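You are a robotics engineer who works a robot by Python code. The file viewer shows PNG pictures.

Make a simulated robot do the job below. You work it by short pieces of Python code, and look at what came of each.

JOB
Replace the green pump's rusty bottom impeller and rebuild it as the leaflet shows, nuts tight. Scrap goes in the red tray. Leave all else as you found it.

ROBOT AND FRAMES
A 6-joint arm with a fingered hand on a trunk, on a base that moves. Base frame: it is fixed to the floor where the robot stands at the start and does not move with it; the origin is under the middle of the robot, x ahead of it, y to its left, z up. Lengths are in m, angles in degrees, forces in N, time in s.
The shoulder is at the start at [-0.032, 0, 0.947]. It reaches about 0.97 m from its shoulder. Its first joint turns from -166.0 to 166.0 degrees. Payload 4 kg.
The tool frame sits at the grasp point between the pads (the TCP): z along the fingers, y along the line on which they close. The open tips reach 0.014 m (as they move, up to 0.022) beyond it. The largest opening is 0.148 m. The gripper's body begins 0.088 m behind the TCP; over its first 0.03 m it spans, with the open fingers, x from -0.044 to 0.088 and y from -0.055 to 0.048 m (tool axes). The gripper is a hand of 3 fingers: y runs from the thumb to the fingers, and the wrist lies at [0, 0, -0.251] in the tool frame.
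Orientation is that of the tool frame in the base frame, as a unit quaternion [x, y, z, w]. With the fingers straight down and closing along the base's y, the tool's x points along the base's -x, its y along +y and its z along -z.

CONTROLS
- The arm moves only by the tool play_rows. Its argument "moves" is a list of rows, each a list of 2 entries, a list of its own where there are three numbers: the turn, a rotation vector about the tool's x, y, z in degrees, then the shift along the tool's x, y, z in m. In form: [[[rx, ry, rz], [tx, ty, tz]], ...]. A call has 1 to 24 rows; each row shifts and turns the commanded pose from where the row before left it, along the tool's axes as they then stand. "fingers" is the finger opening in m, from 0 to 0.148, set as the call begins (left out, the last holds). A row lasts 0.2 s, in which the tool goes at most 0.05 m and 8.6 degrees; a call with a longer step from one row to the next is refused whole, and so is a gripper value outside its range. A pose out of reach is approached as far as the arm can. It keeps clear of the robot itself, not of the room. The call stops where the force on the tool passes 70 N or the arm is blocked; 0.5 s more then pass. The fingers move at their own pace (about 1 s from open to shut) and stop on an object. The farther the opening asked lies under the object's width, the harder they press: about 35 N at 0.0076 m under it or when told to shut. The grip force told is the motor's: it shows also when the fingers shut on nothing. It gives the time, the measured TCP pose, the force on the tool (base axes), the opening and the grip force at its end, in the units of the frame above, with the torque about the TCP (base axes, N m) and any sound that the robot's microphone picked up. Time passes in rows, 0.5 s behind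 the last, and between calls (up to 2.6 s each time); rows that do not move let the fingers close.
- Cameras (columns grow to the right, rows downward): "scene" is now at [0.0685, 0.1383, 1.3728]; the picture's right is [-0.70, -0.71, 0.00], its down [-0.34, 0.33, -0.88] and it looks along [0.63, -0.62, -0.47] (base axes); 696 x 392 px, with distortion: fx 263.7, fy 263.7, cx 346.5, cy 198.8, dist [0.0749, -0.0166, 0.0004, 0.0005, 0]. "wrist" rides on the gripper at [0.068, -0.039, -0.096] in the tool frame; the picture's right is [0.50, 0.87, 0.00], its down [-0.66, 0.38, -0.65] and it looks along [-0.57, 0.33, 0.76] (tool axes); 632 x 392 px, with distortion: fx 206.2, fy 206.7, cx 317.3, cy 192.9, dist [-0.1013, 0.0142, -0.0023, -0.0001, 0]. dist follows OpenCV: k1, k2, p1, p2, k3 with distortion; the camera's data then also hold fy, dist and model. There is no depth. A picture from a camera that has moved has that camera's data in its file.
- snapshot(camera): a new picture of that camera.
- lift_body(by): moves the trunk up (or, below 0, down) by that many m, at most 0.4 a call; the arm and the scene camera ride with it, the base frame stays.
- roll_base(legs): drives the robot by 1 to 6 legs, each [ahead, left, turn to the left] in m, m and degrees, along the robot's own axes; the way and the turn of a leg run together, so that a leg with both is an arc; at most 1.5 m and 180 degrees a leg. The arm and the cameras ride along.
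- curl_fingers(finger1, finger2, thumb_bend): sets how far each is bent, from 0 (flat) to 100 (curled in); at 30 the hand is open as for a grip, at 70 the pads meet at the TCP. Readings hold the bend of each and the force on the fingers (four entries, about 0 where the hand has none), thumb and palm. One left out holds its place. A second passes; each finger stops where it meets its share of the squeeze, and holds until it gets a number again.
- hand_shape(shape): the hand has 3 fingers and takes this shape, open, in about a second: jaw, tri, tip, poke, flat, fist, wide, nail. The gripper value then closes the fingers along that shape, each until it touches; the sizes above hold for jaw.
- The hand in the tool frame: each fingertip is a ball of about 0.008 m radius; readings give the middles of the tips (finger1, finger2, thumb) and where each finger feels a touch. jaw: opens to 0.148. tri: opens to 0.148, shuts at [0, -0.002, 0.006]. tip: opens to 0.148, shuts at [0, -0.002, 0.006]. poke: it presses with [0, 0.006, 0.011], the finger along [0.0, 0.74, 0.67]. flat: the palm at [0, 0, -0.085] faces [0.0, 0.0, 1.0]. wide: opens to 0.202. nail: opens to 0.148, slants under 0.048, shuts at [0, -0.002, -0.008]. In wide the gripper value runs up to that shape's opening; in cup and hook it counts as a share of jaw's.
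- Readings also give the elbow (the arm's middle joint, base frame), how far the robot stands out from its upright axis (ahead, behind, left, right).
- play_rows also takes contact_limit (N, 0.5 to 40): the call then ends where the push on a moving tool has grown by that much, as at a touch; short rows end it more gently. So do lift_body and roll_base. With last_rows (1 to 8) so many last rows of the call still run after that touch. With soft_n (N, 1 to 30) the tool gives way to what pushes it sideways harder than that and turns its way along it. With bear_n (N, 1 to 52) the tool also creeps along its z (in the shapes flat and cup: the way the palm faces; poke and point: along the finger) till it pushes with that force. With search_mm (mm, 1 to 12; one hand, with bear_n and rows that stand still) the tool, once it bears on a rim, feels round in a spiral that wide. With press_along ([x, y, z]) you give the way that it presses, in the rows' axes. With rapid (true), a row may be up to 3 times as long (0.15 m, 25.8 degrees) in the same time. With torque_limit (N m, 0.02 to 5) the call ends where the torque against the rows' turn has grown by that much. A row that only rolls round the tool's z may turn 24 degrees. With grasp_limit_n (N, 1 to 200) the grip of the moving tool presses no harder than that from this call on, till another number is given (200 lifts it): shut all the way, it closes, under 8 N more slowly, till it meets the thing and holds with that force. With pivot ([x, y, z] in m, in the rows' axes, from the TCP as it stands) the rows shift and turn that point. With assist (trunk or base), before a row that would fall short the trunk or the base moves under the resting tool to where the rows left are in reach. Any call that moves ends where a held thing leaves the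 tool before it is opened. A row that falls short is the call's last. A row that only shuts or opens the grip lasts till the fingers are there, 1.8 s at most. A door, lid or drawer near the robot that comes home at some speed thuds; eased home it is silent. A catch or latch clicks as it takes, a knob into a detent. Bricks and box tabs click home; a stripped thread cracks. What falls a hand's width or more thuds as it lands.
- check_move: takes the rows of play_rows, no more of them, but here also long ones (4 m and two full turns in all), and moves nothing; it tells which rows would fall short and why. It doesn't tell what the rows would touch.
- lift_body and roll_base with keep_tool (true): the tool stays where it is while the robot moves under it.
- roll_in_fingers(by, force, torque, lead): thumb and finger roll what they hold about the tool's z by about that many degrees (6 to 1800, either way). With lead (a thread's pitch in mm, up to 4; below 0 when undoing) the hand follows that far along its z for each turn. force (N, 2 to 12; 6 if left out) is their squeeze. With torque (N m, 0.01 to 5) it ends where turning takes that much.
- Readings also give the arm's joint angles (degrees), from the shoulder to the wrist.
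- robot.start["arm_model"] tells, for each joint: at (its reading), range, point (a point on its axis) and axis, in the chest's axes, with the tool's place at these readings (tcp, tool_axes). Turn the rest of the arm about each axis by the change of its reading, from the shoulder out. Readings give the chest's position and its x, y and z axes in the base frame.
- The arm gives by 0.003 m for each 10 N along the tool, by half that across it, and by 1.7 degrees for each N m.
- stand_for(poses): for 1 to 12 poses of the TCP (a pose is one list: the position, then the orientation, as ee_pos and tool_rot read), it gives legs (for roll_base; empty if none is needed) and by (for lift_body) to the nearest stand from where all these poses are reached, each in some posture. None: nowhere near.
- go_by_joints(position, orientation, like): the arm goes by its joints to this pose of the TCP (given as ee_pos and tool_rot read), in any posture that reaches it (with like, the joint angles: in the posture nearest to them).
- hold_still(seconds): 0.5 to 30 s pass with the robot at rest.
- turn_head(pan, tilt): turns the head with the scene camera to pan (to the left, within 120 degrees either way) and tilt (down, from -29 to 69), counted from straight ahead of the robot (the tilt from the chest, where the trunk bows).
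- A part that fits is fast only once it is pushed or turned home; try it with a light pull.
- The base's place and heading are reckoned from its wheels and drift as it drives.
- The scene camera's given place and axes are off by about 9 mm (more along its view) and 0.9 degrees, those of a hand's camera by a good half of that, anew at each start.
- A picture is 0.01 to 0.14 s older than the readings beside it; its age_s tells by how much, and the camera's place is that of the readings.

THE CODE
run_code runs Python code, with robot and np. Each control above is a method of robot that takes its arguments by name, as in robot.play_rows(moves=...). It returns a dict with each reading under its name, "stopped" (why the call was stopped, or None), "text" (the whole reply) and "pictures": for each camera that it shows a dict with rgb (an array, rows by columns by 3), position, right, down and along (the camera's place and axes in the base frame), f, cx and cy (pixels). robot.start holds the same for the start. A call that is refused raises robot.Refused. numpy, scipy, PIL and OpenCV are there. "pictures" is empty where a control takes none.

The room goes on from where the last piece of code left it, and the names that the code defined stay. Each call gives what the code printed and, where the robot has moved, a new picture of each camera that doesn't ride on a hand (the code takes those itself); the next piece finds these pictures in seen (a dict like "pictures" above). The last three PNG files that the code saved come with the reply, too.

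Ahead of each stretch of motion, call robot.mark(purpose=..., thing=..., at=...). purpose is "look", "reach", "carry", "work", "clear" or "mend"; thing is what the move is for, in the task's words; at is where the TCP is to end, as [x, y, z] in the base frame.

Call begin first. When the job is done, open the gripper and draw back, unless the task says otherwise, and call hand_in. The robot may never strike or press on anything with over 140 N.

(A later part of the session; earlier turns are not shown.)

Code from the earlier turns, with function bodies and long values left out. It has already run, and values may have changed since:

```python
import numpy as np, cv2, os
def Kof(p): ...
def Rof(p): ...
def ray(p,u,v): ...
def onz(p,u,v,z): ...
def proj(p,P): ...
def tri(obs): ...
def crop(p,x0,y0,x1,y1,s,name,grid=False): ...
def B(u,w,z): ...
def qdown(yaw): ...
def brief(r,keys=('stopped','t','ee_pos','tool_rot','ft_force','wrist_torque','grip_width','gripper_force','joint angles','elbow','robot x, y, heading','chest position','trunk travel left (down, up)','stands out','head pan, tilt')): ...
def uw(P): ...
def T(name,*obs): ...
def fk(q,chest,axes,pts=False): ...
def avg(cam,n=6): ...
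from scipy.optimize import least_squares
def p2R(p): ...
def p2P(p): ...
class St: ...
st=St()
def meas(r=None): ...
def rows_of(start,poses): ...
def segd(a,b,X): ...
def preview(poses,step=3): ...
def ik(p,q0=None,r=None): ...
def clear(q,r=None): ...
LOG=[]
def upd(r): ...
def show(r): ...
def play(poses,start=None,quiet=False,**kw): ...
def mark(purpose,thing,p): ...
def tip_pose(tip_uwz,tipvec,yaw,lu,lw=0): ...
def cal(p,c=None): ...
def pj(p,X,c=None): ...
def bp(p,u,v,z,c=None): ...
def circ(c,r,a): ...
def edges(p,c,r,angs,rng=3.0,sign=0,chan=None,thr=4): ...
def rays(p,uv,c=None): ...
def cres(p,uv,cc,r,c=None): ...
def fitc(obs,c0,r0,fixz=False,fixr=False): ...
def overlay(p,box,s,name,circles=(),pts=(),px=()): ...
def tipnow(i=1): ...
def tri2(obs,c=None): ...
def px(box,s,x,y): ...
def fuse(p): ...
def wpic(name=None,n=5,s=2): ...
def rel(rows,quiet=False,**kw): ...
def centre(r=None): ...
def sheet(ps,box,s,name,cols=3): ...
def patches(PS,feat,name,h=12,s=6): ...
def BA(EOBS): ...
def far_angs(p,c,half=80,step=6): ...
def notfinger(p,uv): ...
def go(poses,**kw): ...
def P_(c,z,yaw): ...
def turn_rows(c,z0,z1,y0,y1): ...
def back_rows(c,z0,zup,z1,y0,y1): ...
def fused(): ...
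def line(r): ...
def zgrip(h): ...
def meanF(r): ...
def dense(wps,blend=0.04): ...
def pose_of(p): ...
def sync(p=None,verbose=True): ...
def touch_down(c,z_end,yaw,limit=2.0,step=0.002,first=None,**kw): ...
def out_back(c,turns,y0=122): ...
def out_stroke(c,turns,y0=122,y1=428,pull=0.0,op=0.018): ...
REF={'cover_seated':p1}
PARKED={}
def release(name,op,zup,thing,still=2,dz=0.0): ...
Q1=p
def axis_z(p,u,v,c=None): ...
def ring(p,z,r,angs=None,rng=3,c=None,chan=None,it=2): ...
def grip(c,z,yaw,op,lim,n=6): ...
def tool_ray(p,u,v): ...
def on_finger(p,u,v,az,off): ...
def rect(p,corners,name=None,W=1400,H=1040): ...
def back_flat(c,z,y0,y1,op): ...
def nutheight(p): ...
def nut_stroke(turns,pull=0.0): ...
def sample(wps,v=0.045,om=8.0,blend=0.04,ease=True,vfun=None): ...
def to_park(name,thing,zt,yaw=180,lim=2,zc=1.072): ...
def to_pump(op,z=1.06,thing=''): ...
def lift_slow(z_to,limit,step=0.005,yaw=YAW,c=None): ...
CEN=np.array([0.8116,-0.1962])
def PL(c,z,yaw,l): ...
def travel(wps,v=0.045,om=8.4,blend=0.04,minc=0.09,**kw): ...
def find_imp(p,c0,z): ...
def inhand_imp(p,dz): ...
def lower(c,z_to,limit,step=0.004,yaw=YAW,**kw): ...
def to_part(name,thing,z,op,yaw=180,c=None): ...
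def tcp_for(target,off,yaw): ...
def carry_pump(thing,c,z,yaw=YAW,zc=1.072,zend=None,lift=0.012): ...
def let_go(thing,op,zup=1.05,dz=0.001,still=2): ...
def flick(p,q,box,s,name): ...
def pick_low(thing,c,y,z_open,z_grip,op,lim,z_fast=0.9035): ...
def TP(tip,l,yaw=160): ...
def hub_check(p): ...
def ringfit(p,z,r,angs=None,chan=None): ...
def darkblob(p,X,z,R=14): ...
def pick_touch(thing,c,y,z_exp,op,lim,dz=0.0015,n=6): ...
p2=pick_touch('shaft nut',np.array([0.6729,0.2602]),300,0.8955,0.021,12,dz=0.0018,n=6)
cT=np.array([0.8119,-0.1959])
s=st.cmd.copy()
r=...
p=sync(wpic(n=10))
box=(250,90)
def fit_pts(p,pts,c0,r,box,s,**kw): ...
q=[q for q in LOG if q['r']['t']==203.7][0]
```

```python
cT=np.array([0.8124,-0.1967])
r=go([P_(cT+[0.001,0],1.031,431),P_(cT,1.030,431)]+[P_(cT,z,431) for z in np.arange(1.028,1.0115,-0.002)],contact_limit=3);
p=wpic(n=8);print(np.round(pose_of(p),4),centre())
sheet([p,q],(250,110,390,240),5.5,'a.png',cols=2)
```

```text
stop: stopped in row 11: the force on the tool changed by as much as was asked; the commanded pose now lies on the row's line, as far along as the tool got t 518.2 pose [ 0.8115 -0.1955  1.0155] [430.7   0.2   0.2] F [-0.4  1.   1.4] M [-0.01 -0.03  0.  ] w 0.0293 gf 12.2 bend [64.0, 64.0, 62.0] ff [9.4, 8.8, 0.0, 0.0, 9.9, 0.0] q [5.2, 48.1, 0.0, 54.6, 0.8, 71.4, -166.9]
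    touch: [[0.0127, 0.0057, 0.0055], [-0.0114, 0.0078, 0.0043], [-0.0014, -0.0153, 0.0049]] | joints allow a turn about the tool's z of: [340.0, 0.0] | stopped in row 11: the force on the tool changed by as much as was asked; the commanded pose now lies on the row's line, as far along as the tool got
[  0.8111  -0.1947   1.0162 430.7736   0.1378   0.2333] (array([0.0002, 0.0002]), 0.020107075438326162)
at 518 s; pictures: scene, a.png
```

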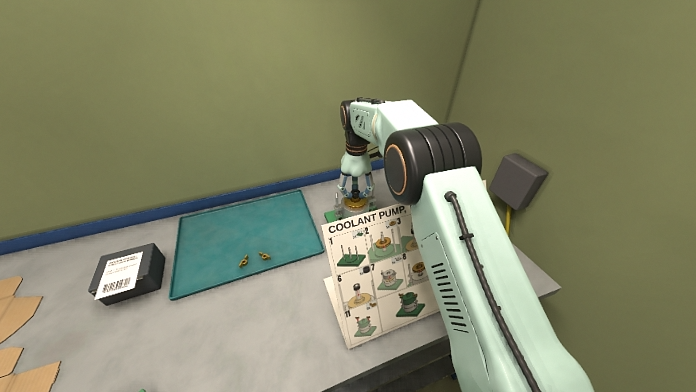

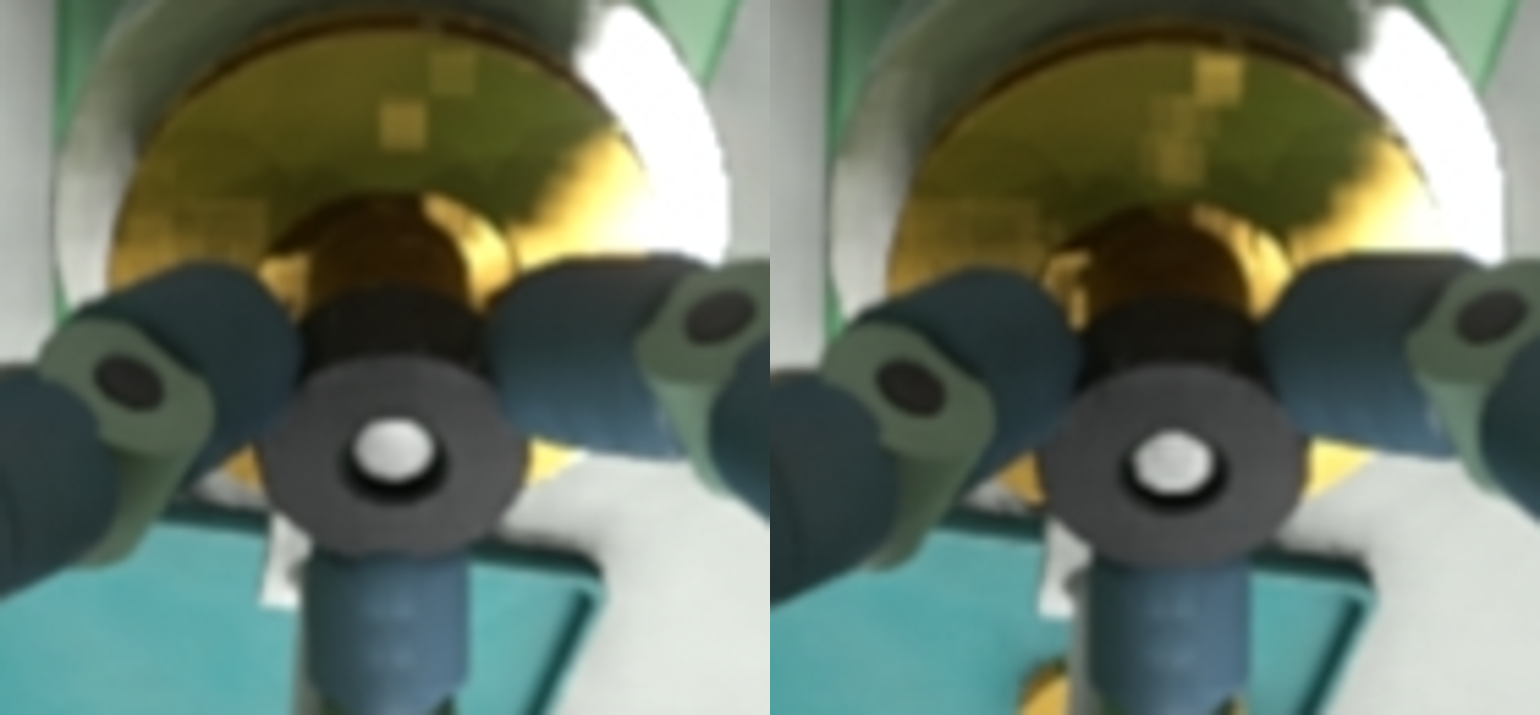

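```python
sync(p);cS=st.cmd[:2].copy();z0=st.cmd[2]-0.0005
mark('work','shaft nut',P_(cS,1.0112,98))
s=st.cmd.copy()
r=go([P_(cS,z0,431)]+turn_rows(cS,z0,z0-0.00116,431,98),torque_limit=0.35);
N1=wpic(n=8);print(np.round(pose_of(N1),4),centre())
old={round(q['r']['t'],1):q for q in LOG}
sheet([N1,old[207.3],old[199.4],old[190.8],old[182.5]],(270,140,370,230),5,'a.png',cols=3)
```

```text
sync [-1.3  2.   4.2] [-0.23  0.14  0.23]
stop: None t 521.9 pose [ 0.8105 -0.1954  1.0154] [98.   0.  -0.4] F [1.6 2.1 2.5] M [ 0.06 -0.05  0.06] w 0.0296 gf 12.0 bend [64.0, 65.0, 62.0] ff [8.4, 9.4, 0.0, 0.0, 11.1, 0.0] q [5.0, 48.2, 0.0, 54.8, 0.1, 71.1, 166.3]
    touch: [[0.013, 0.0063, 0.0038], [-0.0114, 0.0069, 0.0043], [-0.0011, -0.0147, 0.0048]] | joints allow a turn about the tool's z of: [0.0, -330.0]
[ 0.811  -0.1954  1.0144 97.9843  0.0316 -0.4069] (array([ 0.0004, -0.0001]), 0.01977733578243022)
at 522 s; pictures: scene, a.png
```

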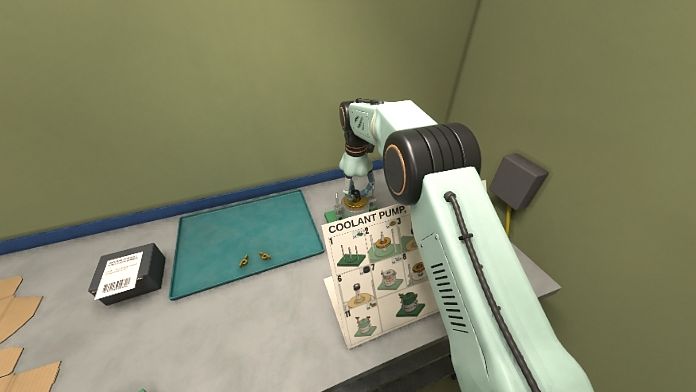

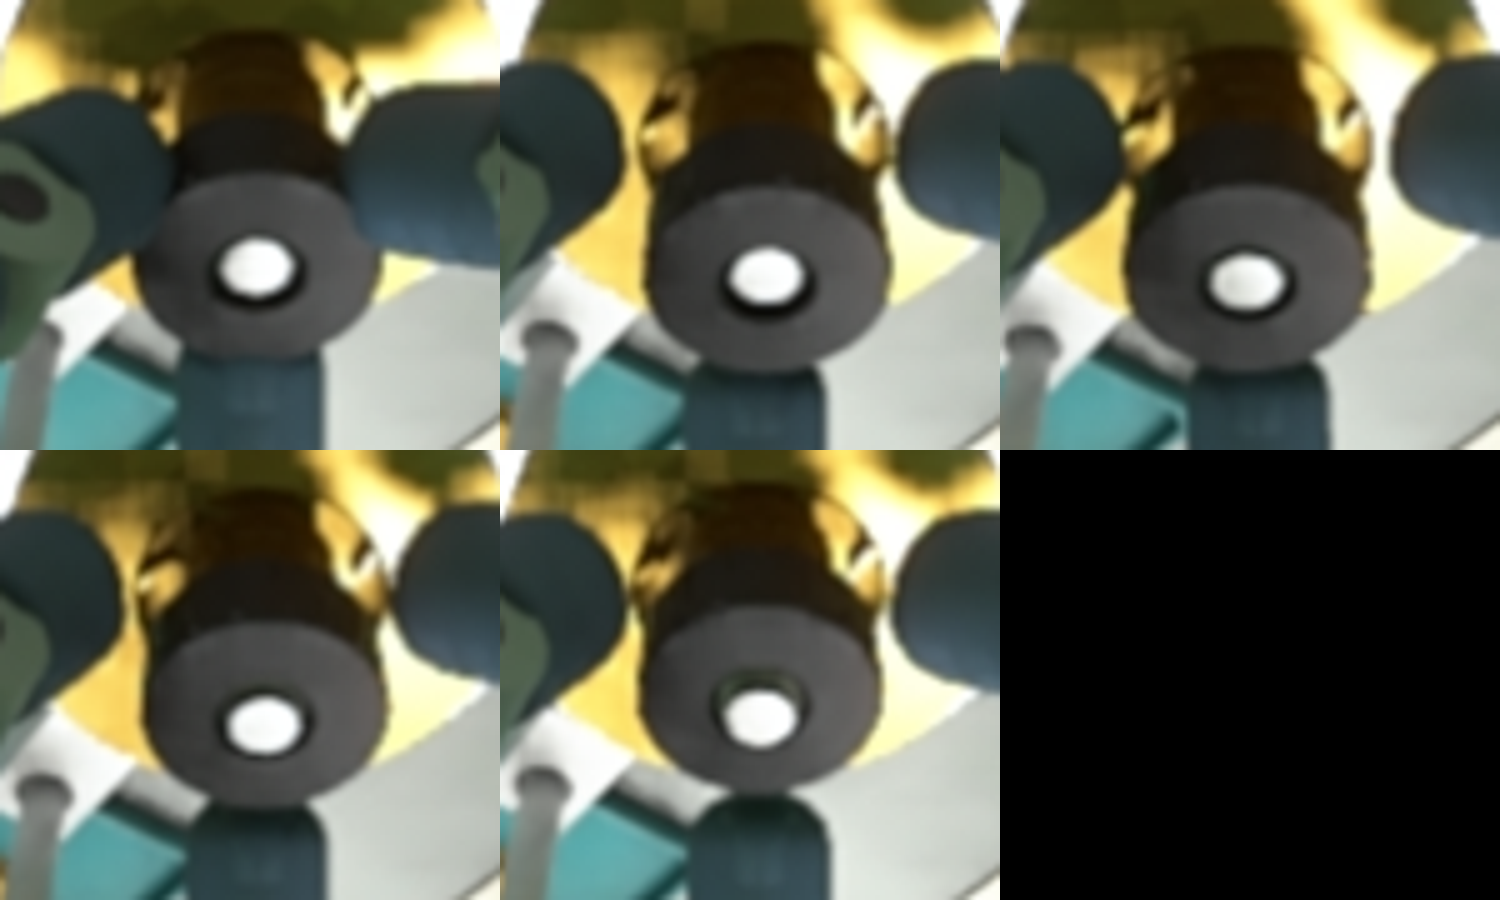

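```python
cS=np.array([0.8118,-0.1956])
def nut_back(turns,y1=431):
    z=1.0105+turns*0.00125;y0=st.cmd[3]
    r=go([P_(cS,z,y0)]+turn_rows(cS,z,z,y0,y1),fingers=0.037,quiet=True);line(r);return sync(wpic(n=6))
def nut_in(turns,y0=431,y1=98,tl=0.3,op=0.021,**kw):
    z0=1.0105+turns*0.00125;z1=z0-(y0-y1)/360*0.00125
    r=go([P_(cS,z0,y0)]*2+turn_rows(cS,z0,z1,y0,y1),fingers=op,torque_limit=tl,quiet=True,**kw);line(r);return r
sync(N1)
mark('work','shaft nut',P_(cS,1.0105,98))
N2=nut_back(3.0)
r=nut_in(3.0)
if r['stopped'] is None:
    N3=nut_back(2.08)
    r=nut_in(2.08)
N4=wpic(n=8);print(np.round(pose_of(N4),4))
sheet([N2,N3,N4,old[182.5],old[171.5]],(270,140,370,230),5,'a.png',cols=3)
```

```text
sync [-0.  -0.8 -0.1] [-0.02  0.03 -0.41]
None 525.8 [ 0.8118 -0.1968  1.0136] 431.4 F [-0.1 -0.4  0. ] Mz 0.03 w 0.0359 ff [0.0, 0.0, 0.0] []
sync [ 0.2 -0.7 -0.7] [0.37 0.06 0.15]
None 529.7 [ 0.8116 -0.1968  1.0126] 97.5 F [ 0.  -0.9  0.6] Mz 0.04 w 0.0272 ff [8.4, 10.5, 11.3] []
None 534.0 [ 0.8109 -0.1968  1.0125] 430.9 F [ 0.8  0.2 -0.1] Mz 0.02 w 0.0373 ff [0.0, 0.1, 0.0] []
sync [-1.1 -0.8 -0.6] [-0.1  -0.33 -0.07]
None 537.8 [ 0.8118 -0.1961  1.0117] 97.6 F [-1.3 -2.3 -0.2] Mz 0.04 w 0.0279 ff [10.4, 8.8, 7.9] []
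[ 0.8112 -0.1957  1.0118 97.566   0.0476  0.0988]
at 538 s; pictures: scene, a.png
```

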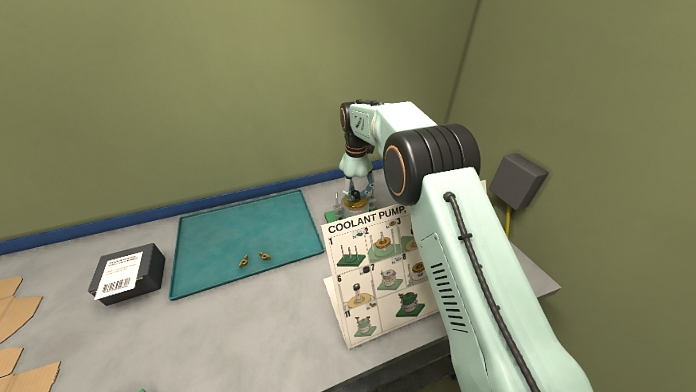

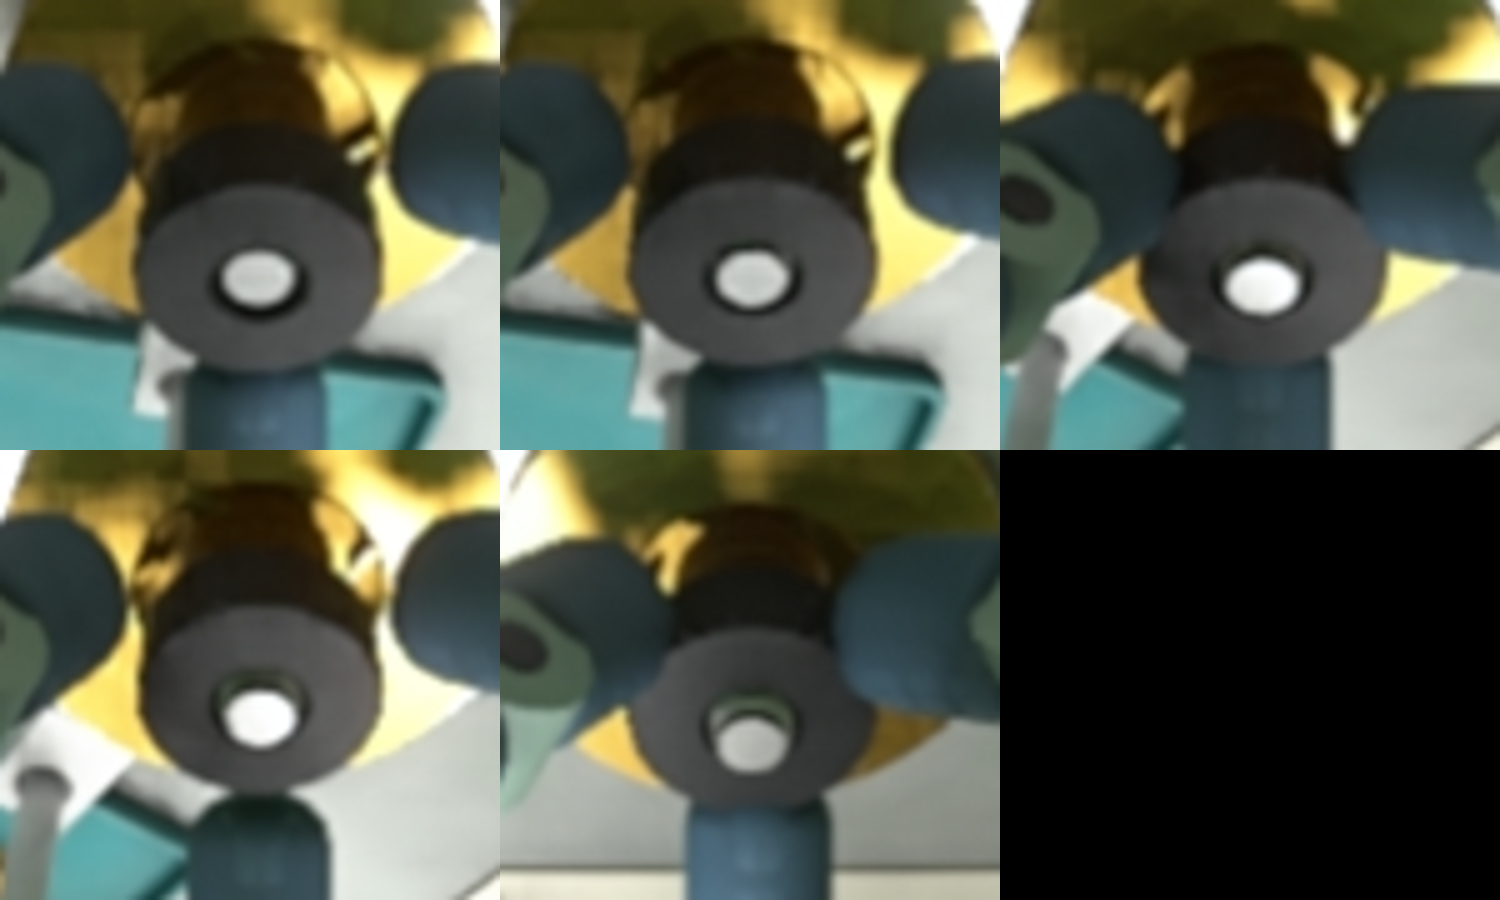

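```python
sync(N4)
N5=nut_back(1.15)
r=nut_in(1.15,tl=0.25)
N6=wpic(n=8);print(np.round(pose_of(N6),4))
sheet([N5,N6,old[171.5]],(270,140,370,230),5,'a.png',cols=3)
```

```text
sync [-0.6 -0.1 -0.1] [-0.43  0.05  0.1 ]
None 541.5 [ 0.8127 -0.1947  1.0124] 431.7 F [ 0.3 -0.3  0.7] Mz -0.01 w 0.0374 ff [0.0, 0.0, 0.1] []
sync [0.9 1.7 0.4] [0.63 0.22 0.17]
None 545.3 [ 0.8123 -0.1968  1.0098] 97.5 F [-0.5  1.2  1.2] Mz 0.05 w 0.0276 ff [8.6, 10.1, 8.8] []
[ 0.8123 -0.1965  1.0099 97.4846 -0.2056  0.0092]
at 545 s; pictures: scene, a.png
```

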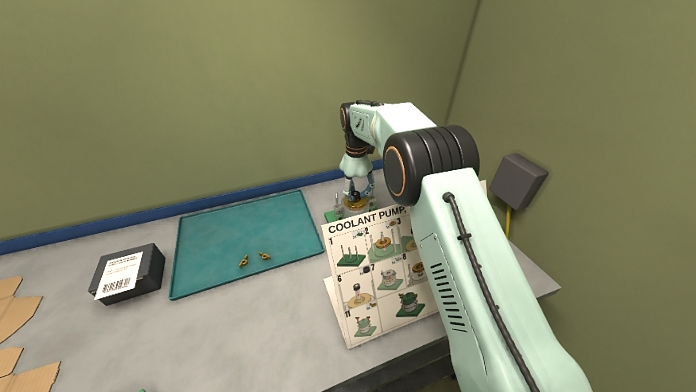

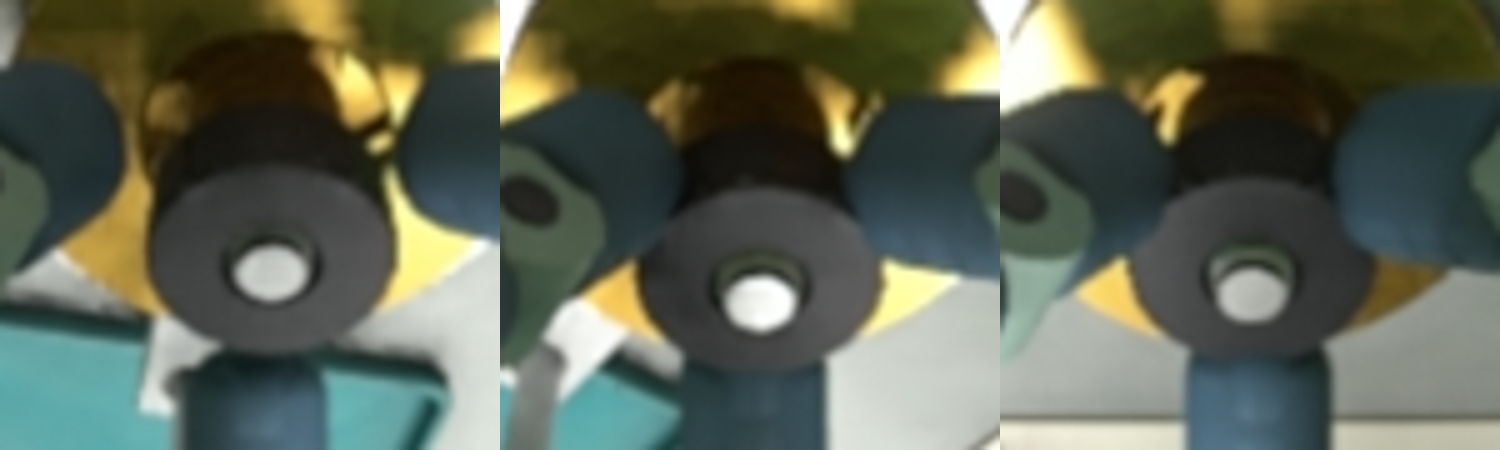

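```python
sync(N6)
N7=nut_back(0.2,y1=265)
z=1.0104
mark('work','shaft nut',P_(cS,z,160))
r=go([P_(cS,z,265)]*3+[P_(cS,z-0.0003*min(1,(265-y)/90),y) for y in np.arange(255,104,-10)],fingers=0.016,grasp_limit_n=25,torque_limit=0.3);
N8=wpic(n=8);print(np.round(pose_of(N8),4))
sheet([N7,N8,old[171.5]],(270,140,370,230),5,'a.png',cols=3)
```

```text
sync [ 0.5 -0.9 -0.8] [-0.52 -0.21  0.01]
None 547.6 [ 0.8109 -0.1955  1.0115] 265.3 F [ 0.6 -0.3 -0.1] Mz 0.01 w 0.0382 ff [0.0, 0.1, 0.1] []
sync [-0.1  0.   0.8] [ 0.32  0.19 -0.12]
stop: None t 551.8 pose [ 0.8123 -0.195   1.0085] [105.   -0.2   0.1] F [ 2.6 -0.4  0.1] M [-0.03  0.01  0.1 ] w 0.0299 gf 25.2 bend [64.0, 64.0, 63.0] ff [21.0, 19.5, 0.1, 0.0, 19.3, 0.0] q [5.2, 48.7, 0.0, 54.5, 0.6, 71.0, 159.1]
    touch: [[0.0128, 0.0074, 0.0041], [-0.0117, 0.0087, 0.004], [0.0002, -0.014, 0.0037]] | joints allow a turn about the tool's z of: [10.0, -330.0]
[  0.8127  -0.1951   1.0091 104.8903  -0.1203   0.1122]
at 552 s; pictures: scene, a.png
```

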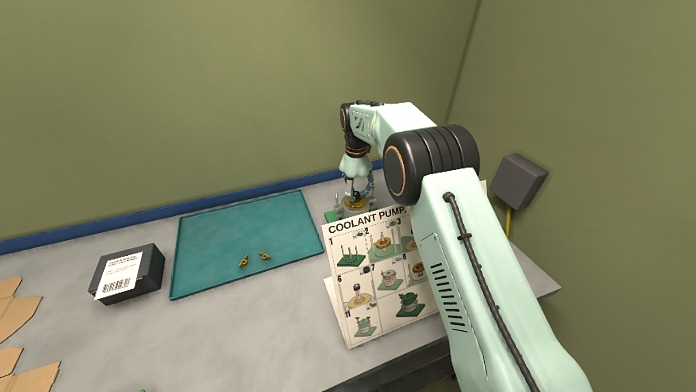

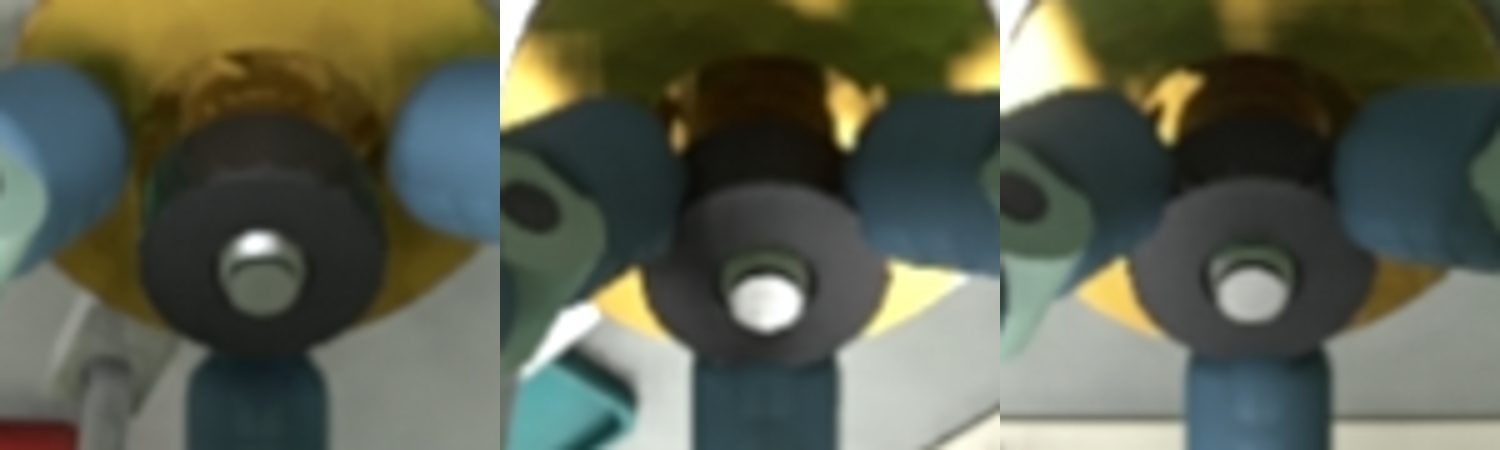

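```python
def nutprot(p,dbg=None):
    # tip disc at z=1.0125, then the nut's top face on the same axis
    c=np.r_[p['P'][:2],1.0125]
    for it in range(3):
        e=edges(p,c,0.0042,np.arange(0,360,15),3.0 if it==0 else 1.5,chan=[-1,-1,-1],thr=10);x,er=fitc([(p,e)],c,0.0042,fixz=True);c=x[:3]
    z=p['P'][2]-0.0025
    a0=np.degrees(np.arctan2(*(rays(p,[[316,196]])[0][:2]-c[:2])[::-1]))
    for it in range(3):
        e1=edges(p,np.r_[c[:2],z],0.0151,a0+np.arange(-25,26,5),3.0 if it==0 else 1.5,chan=[-1,-1,-1],thr=4)
        s=least_squares(lambda v:cres(p,e1,np.r_[c[:2],v[0]],0.0151)*1000,[z],loss='soft_l1',f_scale=.2,x_scale=1e-3);z=s.x[0]
    if dbg: overlay(p,(280,150,360,225),8,dbg,px=[e,e1])
    return round((1.0125-z)*1000,2),round(x[3]*1000,2),len(e),len(e1)
for nm,q in [('tight',old[171.5]),('tight',old[172.6]),('25deg',old[174.3]),('0.78',old[182.5]),('1.7',old[190.8]),('2.63',old[199.4]),('3.55',old[203.7]),('3.55',old[207.3]),('N1',N1),('N2',N2),('N3',N3),('N4',N4),('N5',N5),('N6',N6),('N7',N7),('N8',N8)]:
    try: print(nm,nutprot(q,'a.png' if nm=='N8' else 'b.png' if nm=='tight' else None))
    except Exception as ex: print(nm,'x',ex)
sheet([N1,N4,N6,N8],(240,100,400,230),5,'c.png',cols=2)
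```

```text
tight (np.float64(2.57), np.float64(4.05), 24, 11)
tight (np.float64(2.5), np.float64(4.07), 24, 11)
25deg (np.float64(2.74), np.float64(4.06), 24, 11)
0.78 (np.float64(1.37), np.float64(4.14), 24, 11)
1.7 (np.float64(-0.12), np.float64(4.19), 24, 11)
2.63 (np.float64(-1.18), np.float64(4.19), 24, 11)
3.55 (np.float64(-2.44), np.float64(4.14), 24, 11)
3.55 (np.float64(-2.51), np.float64(4.21), 24, 11)
N1 (np.float64(-1.94), np.float64(4.18), 24, 11)
N2 (np.float64(-1.86), np.float64(4.16), 24, 11)
N3 (np.float64(-0.73), np.float64(4.16), 24, 11)
N4 (np.float64(0.63), np.float64(4.19), 24, 11)
N5 (np.float64(0.3), np.float64(4.12), 24, 11)
N6 (np.float64(2.12), np.float64(4.12), 24, 11)
N7 (np.float64(3.8), np.float64(3.93), 24, 11)
N8 (np.float64(2.76), np.float64(4.12), 24, 11)
at 552 s; pictures: b.png, a.png, c.png
```

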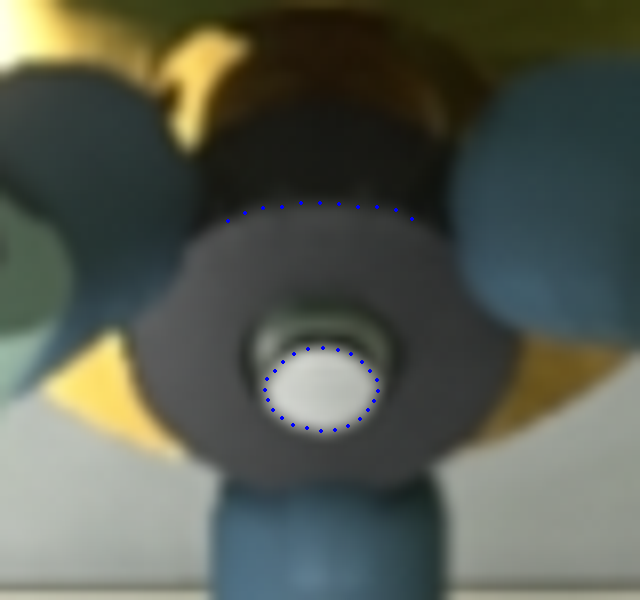

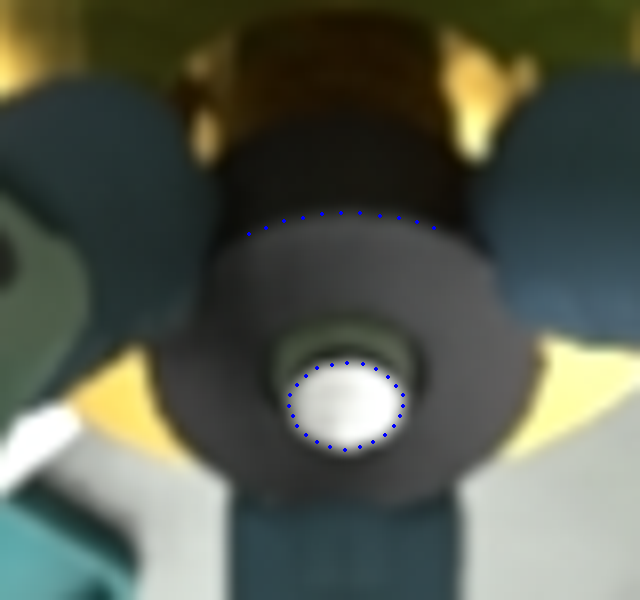

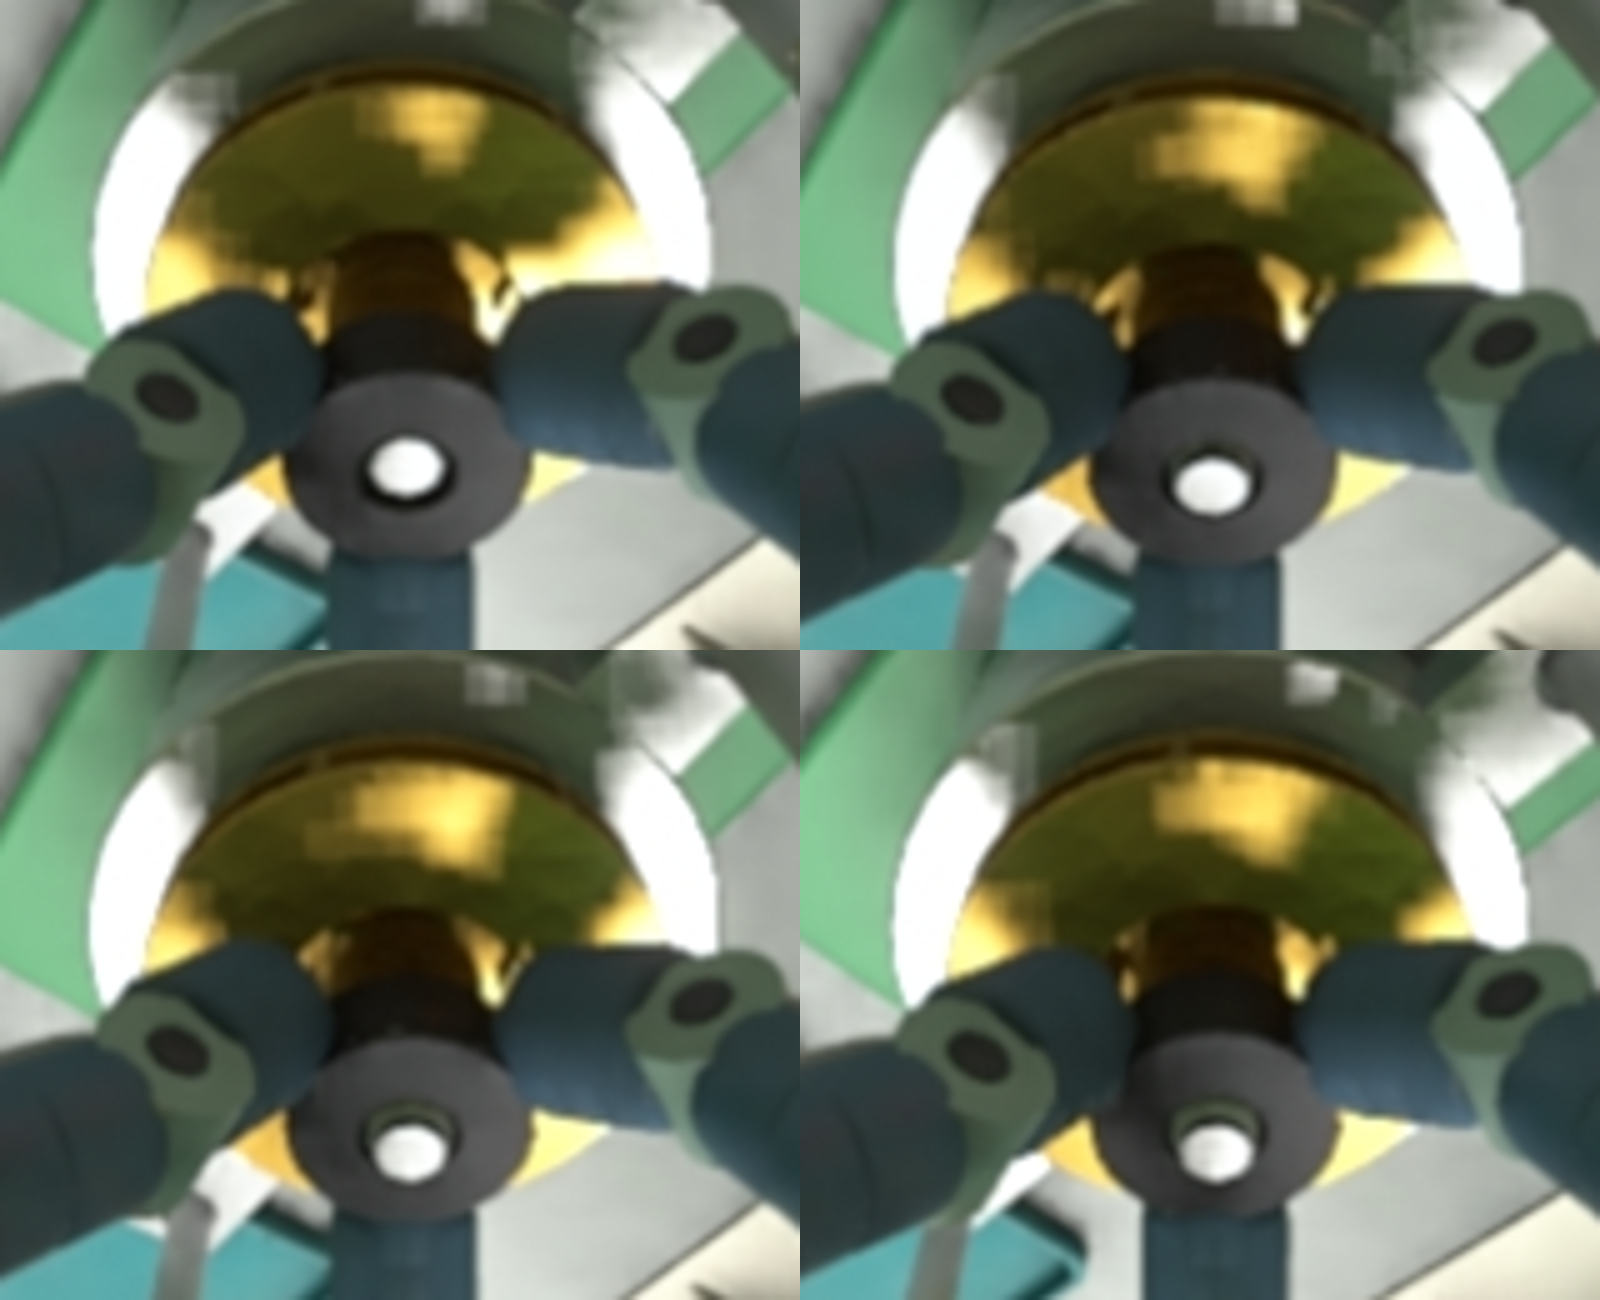

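```python
sync(N8)
N9=nut_back(-0.2,y1=225)
z=1.0101
mark('work','shaft nut',P_(cS,z,160))
r=go([P_(cS,z,225)]*3+[P_(cS,z-0.0003*min(1,(225-y)/90),y) for y in np.arange(219,104,-6)],fingers=0.016,grasp_limit_n=25,torque_limit=0.35);
N10=wpic(n=8);print(np.round(pose_of(N10),4),nutprot(N10))
sheet([N9,N10,old[171.5]],(270,140,370,230),5,'a.png',cols=3)
```

```text
sync [ 0.9  0.5 -1. ] [-0.11 -0.12  0.11]
None 553.6 [ 0.8098 -0.1976  1.0113] 225.3 F [0.3 0.3 0.6] Mz -0.03 w 0.0355 ff [0.3, 0.0, 0.2] []
sync [-1.7 -1.8  1. ] [ 0.27 -0.12 -0.18]
stop: stopped in row 14: the torque grew by the amount asked; the commanded pose is now the measured one t 558.2 pose [ 0.8117 -0.1961  1.0072] [165.3   0.   -0.5] F [ 0.  -0.9 -0.6] M [-0.03  0.01  0.51] w 0.0278 gf 25.1 bend [64.0, 64.0, 63.0] ff [23.1, 25.2, 0.0, 0.0, 23.7, 0.1] q [5.0, 48.5, 0.0, 54.9, 0.0, 70.6, 99.1]
    touch: [[0.0114, 0.0088, 0.0054], [-0.014, 0.0076, 0.0051], [0.0008, -0.0138, 0.004]] | joints allow a turn about the tool's z of: [70.0, -270.0] | stopped in row 14: the torque grew by the amount asked; the commanded pose is now the measured one
[  0.8115  -0.1964   1.0087 165.2209   0.032   -0.4542] (np.float64(3.08), np.float64(3.99), 24, 11)
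at 558 s; pictures: scene, a.png
```

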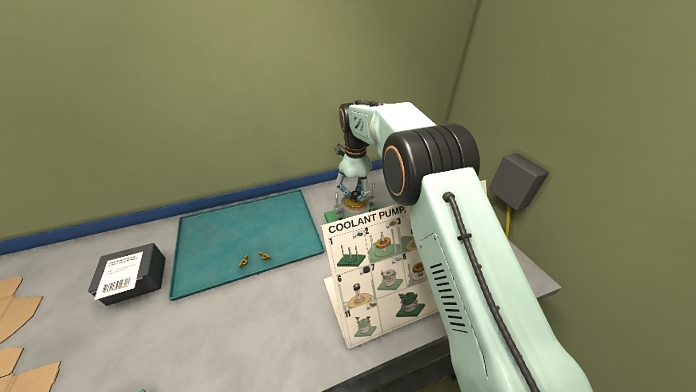

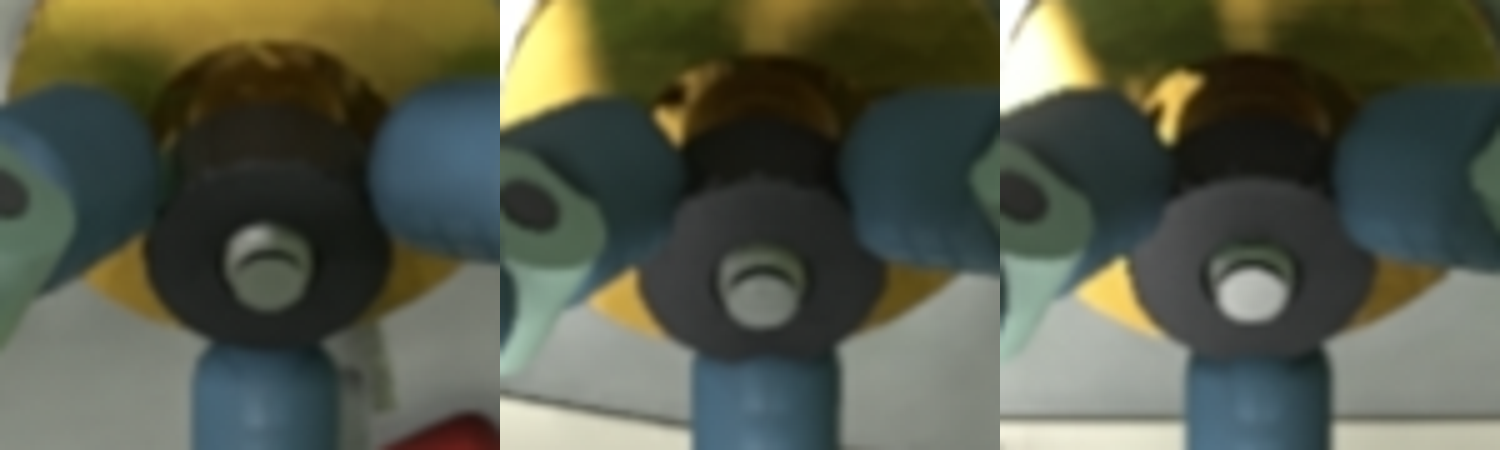

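```python
sync(N10);s=st.cmd.copy()
rows=[]
for d in np.arange(2,17,2):
    q=s.copy();q[3]-=d;rows.append(q)
mark('work','shaft nut',rows[-1])
r=go(rows,torque_limit=0.25);
N11=wpic(n=8);print(np.round(pose_of(N11),4),nutprot(N11))
sheet([N10,N11],(140,40,500,280),2.2,'a.png',cols=2)
```

```text
sync [-0.3 -0.8 -1.1] [60.22  0.03 -0.45]
stop: None t 560.5 pose [ 0.8114 -0.1962  1.0072] [149.7   0.2  -0.4] F [-1.7 -0.1 -0.3] M [-0.04 -0.01  0.7 ] w 0.0279 gf 24.8 bend [64.0, 64.0, 63.0] ff [25.8, 25.5, 0.0, 0.0, 25.8, 0.1] q [5.0, 48.4, 0.0, 55.1, 0.2, 70.4, 114.5]
    touch: [[0.0145, 0.0078, 0.005], [-0.0131, 0.0076, 0.0054], [0.0011, -0.0151, 0.005]] | joints allow a turn about the tool's z of: [50.0, -280.0]
[  0.8112  -0.1964   1.0087 149.776    0.186   -0.3462] (np.float64(2.74), np.float64(4.05), 24, 11)
at 560 s; pictures: scene, a.png
```

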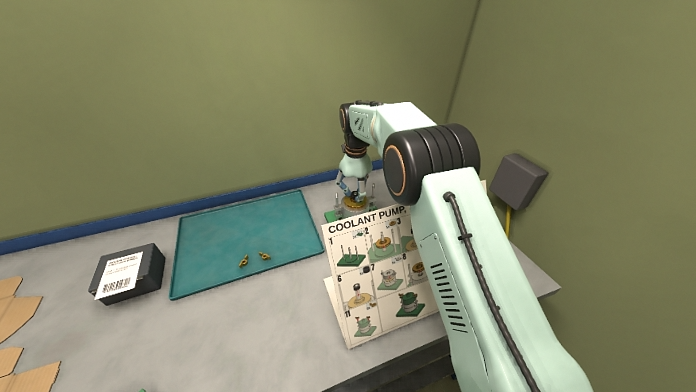

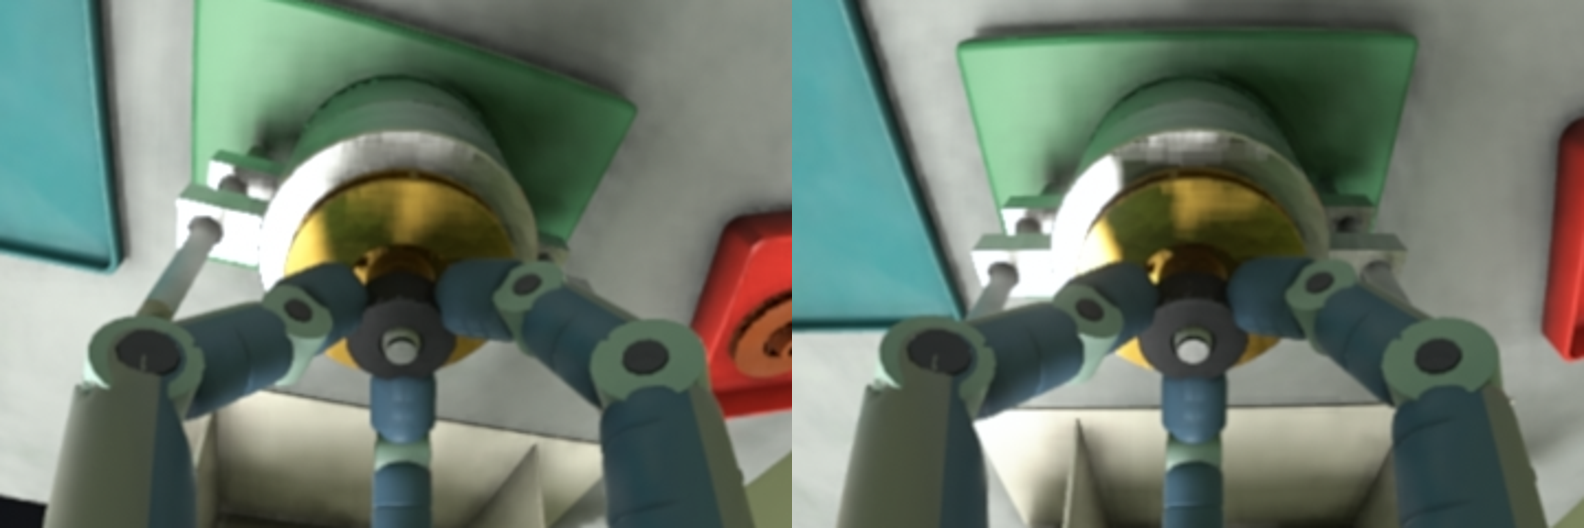

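```python
R8=let_go('shaft nut',0.042,zup=1.053,dz=0.0005)
p=to_part('cover','cover',0.981,0.108)
sheet([R8,Q1],(220,30,420,210),4,'a.png',cols=2)
sheet([p,PARKED['cover']['after']],(200,50,440,250),3.3,'b.png',cols=2)
print(np.round(st.cmd,4),np.round(pose_of(PARKED['cover']['after']),4),np.round(pose_of(Q1),4),np.round(pose_of(R8),4))
```

```text
None 561.9 [ 0.8117 -0.1955  1.054 ] 148.7 F [1.2 0.4 0.5] Mz 0.0 w 0.0437 ff [0.1, 0.1, 0.1] []
sync [-0.1  1.2  1.3] [-1.1  -0.08  0.09]
None 566.1 [0.4705 0.4195 0.9805] 180.1 F [ 0.3  0.4 -0.1] Mz -0.02 w 0.1055 ff [0.0, 0.0, 0.0] []
sync [-0.2 -0.9 -0.4] [-0.01 -0.14 -0.13]
[  0.4702   0.4197   0.9806 179.9888  -0.1356  -0.1265] [  0.4701   0.4198   0.9815 179.9619   0.1306   0.171 ] [  0.8149  -0.1931   1.0618 150.8811  -0.2001   0.071 ] [  0.8111  -0.1952   1.0543 148.6791  -0.0815   0.0915]
at 566 s; pictures: scene, a.png, b.png
```

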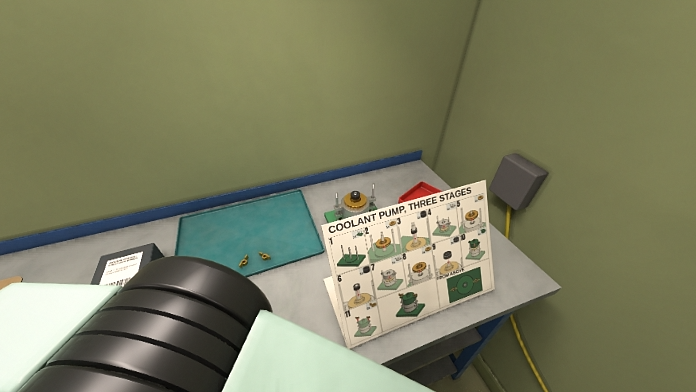

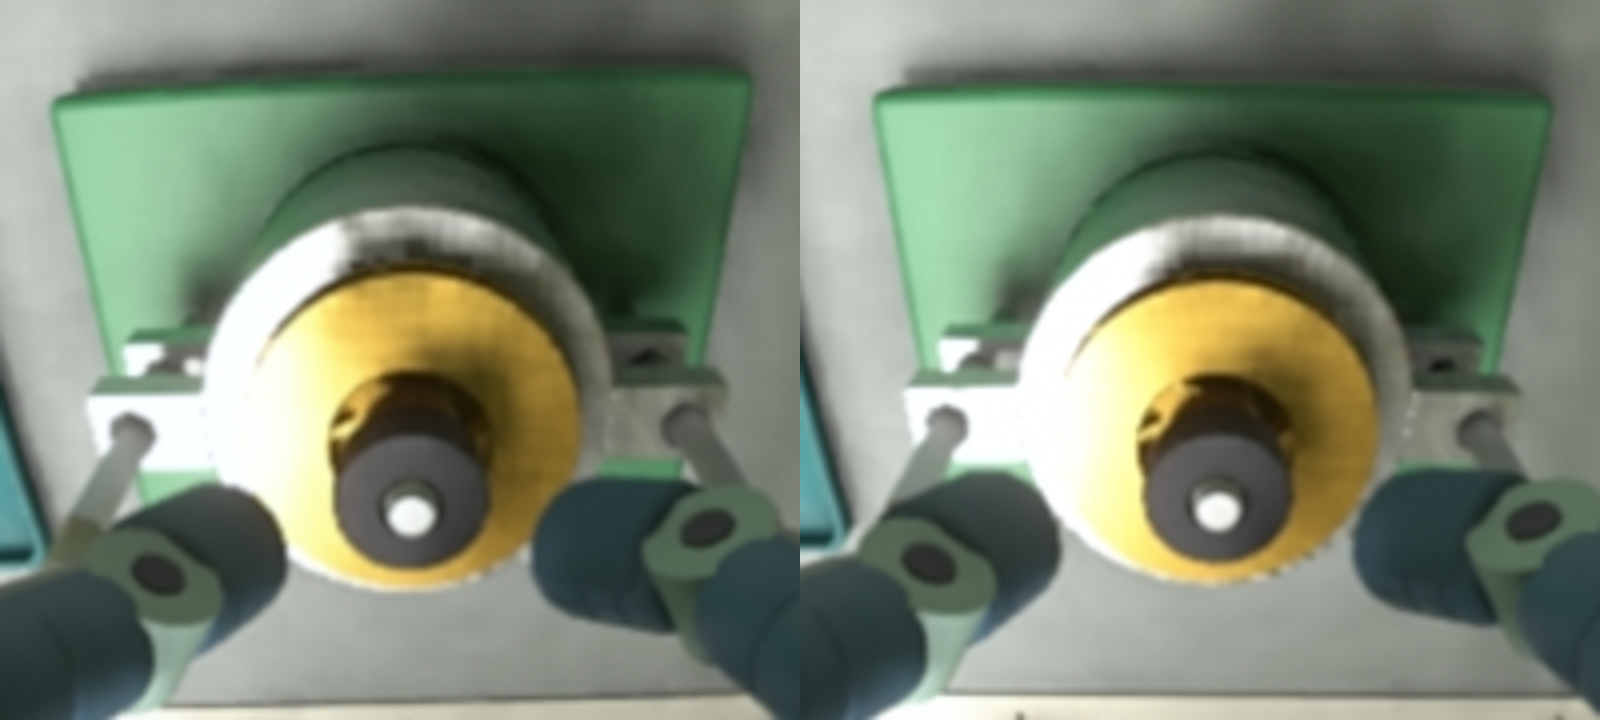

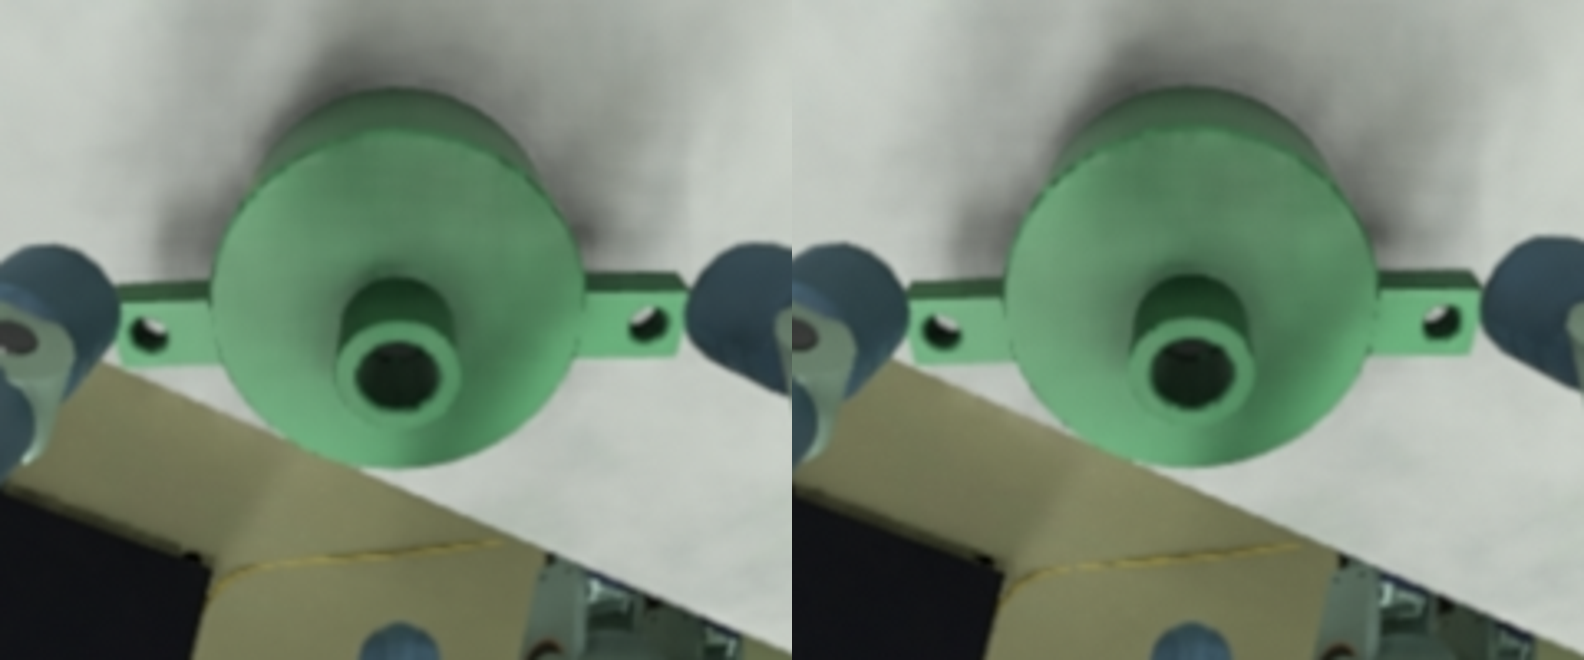

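```python
c=np.array([0.4705,0.4205]);y=180
mark('reach','cover',P_(c,0.9035,y))
r=go(list(sample([st.cmd,P_(c,0.96,y),P_(c,0.9050,y)],v=0.022,blend=0.005)),quiet=True);line(r)
p1=sync(wpic())
r=grip(c,0.9035,y,0.075,35,n=5)
p2=wpic()
sheet([p2,REF['cover_up']],(170,100,470,310),2.6,'a.png',cols=2)
print(np.round(pose_of(p2),4))
```

```text
None 567.6 [0.4705 0.4213 0.9051] 180.1 F [ 0.1 -0.1 -0.1] Mz 0.0 w 0.1055 ff [0.0, 0.0, 0.0] []
sync [-0.1  0.3  0.5] [ 0.01 -0.19 -0.12]
stop: None t 568.7 pose [0.4718 0.4204 0.903 ] [180.    0.4   0.2] F [-1.2 -1.6 -0.7] M [-0.06  0.04 -0.05] w 0.083 gf 35.2 bend [48.0, 47.0, 47.0] ff [29.8, 30.3, 0.1, 0.0, 27.9, 0.0] q [-60.6, 53.8, 0.0, 69.1, -6.6, 54.0, 153.8]
    mean force: [-0.35, -0.54, -0.09] | touch: [[0.0395, 0.021, 0.0055], [-0.0406, 0.0231, 0.0059], [-0.0001, -0.045, 0.0059]] | joints allow a turn about the tool's z of: [20.0, -320.0]
   tips [[0.0435, 0.0233, 0.0065], [-0.0445, 0.0246, 0.006], [0.0003, -0.0497, 0.0057]] (array([-0.0008,  0.0003]), 0.049976198837761394) [-0.1302 -0.6302 -0.09  ]
[  0.4714   0.421    0.9032 179.8918   0.3951   0.233 ]
at 569 s; pictures: scene, a.png
```

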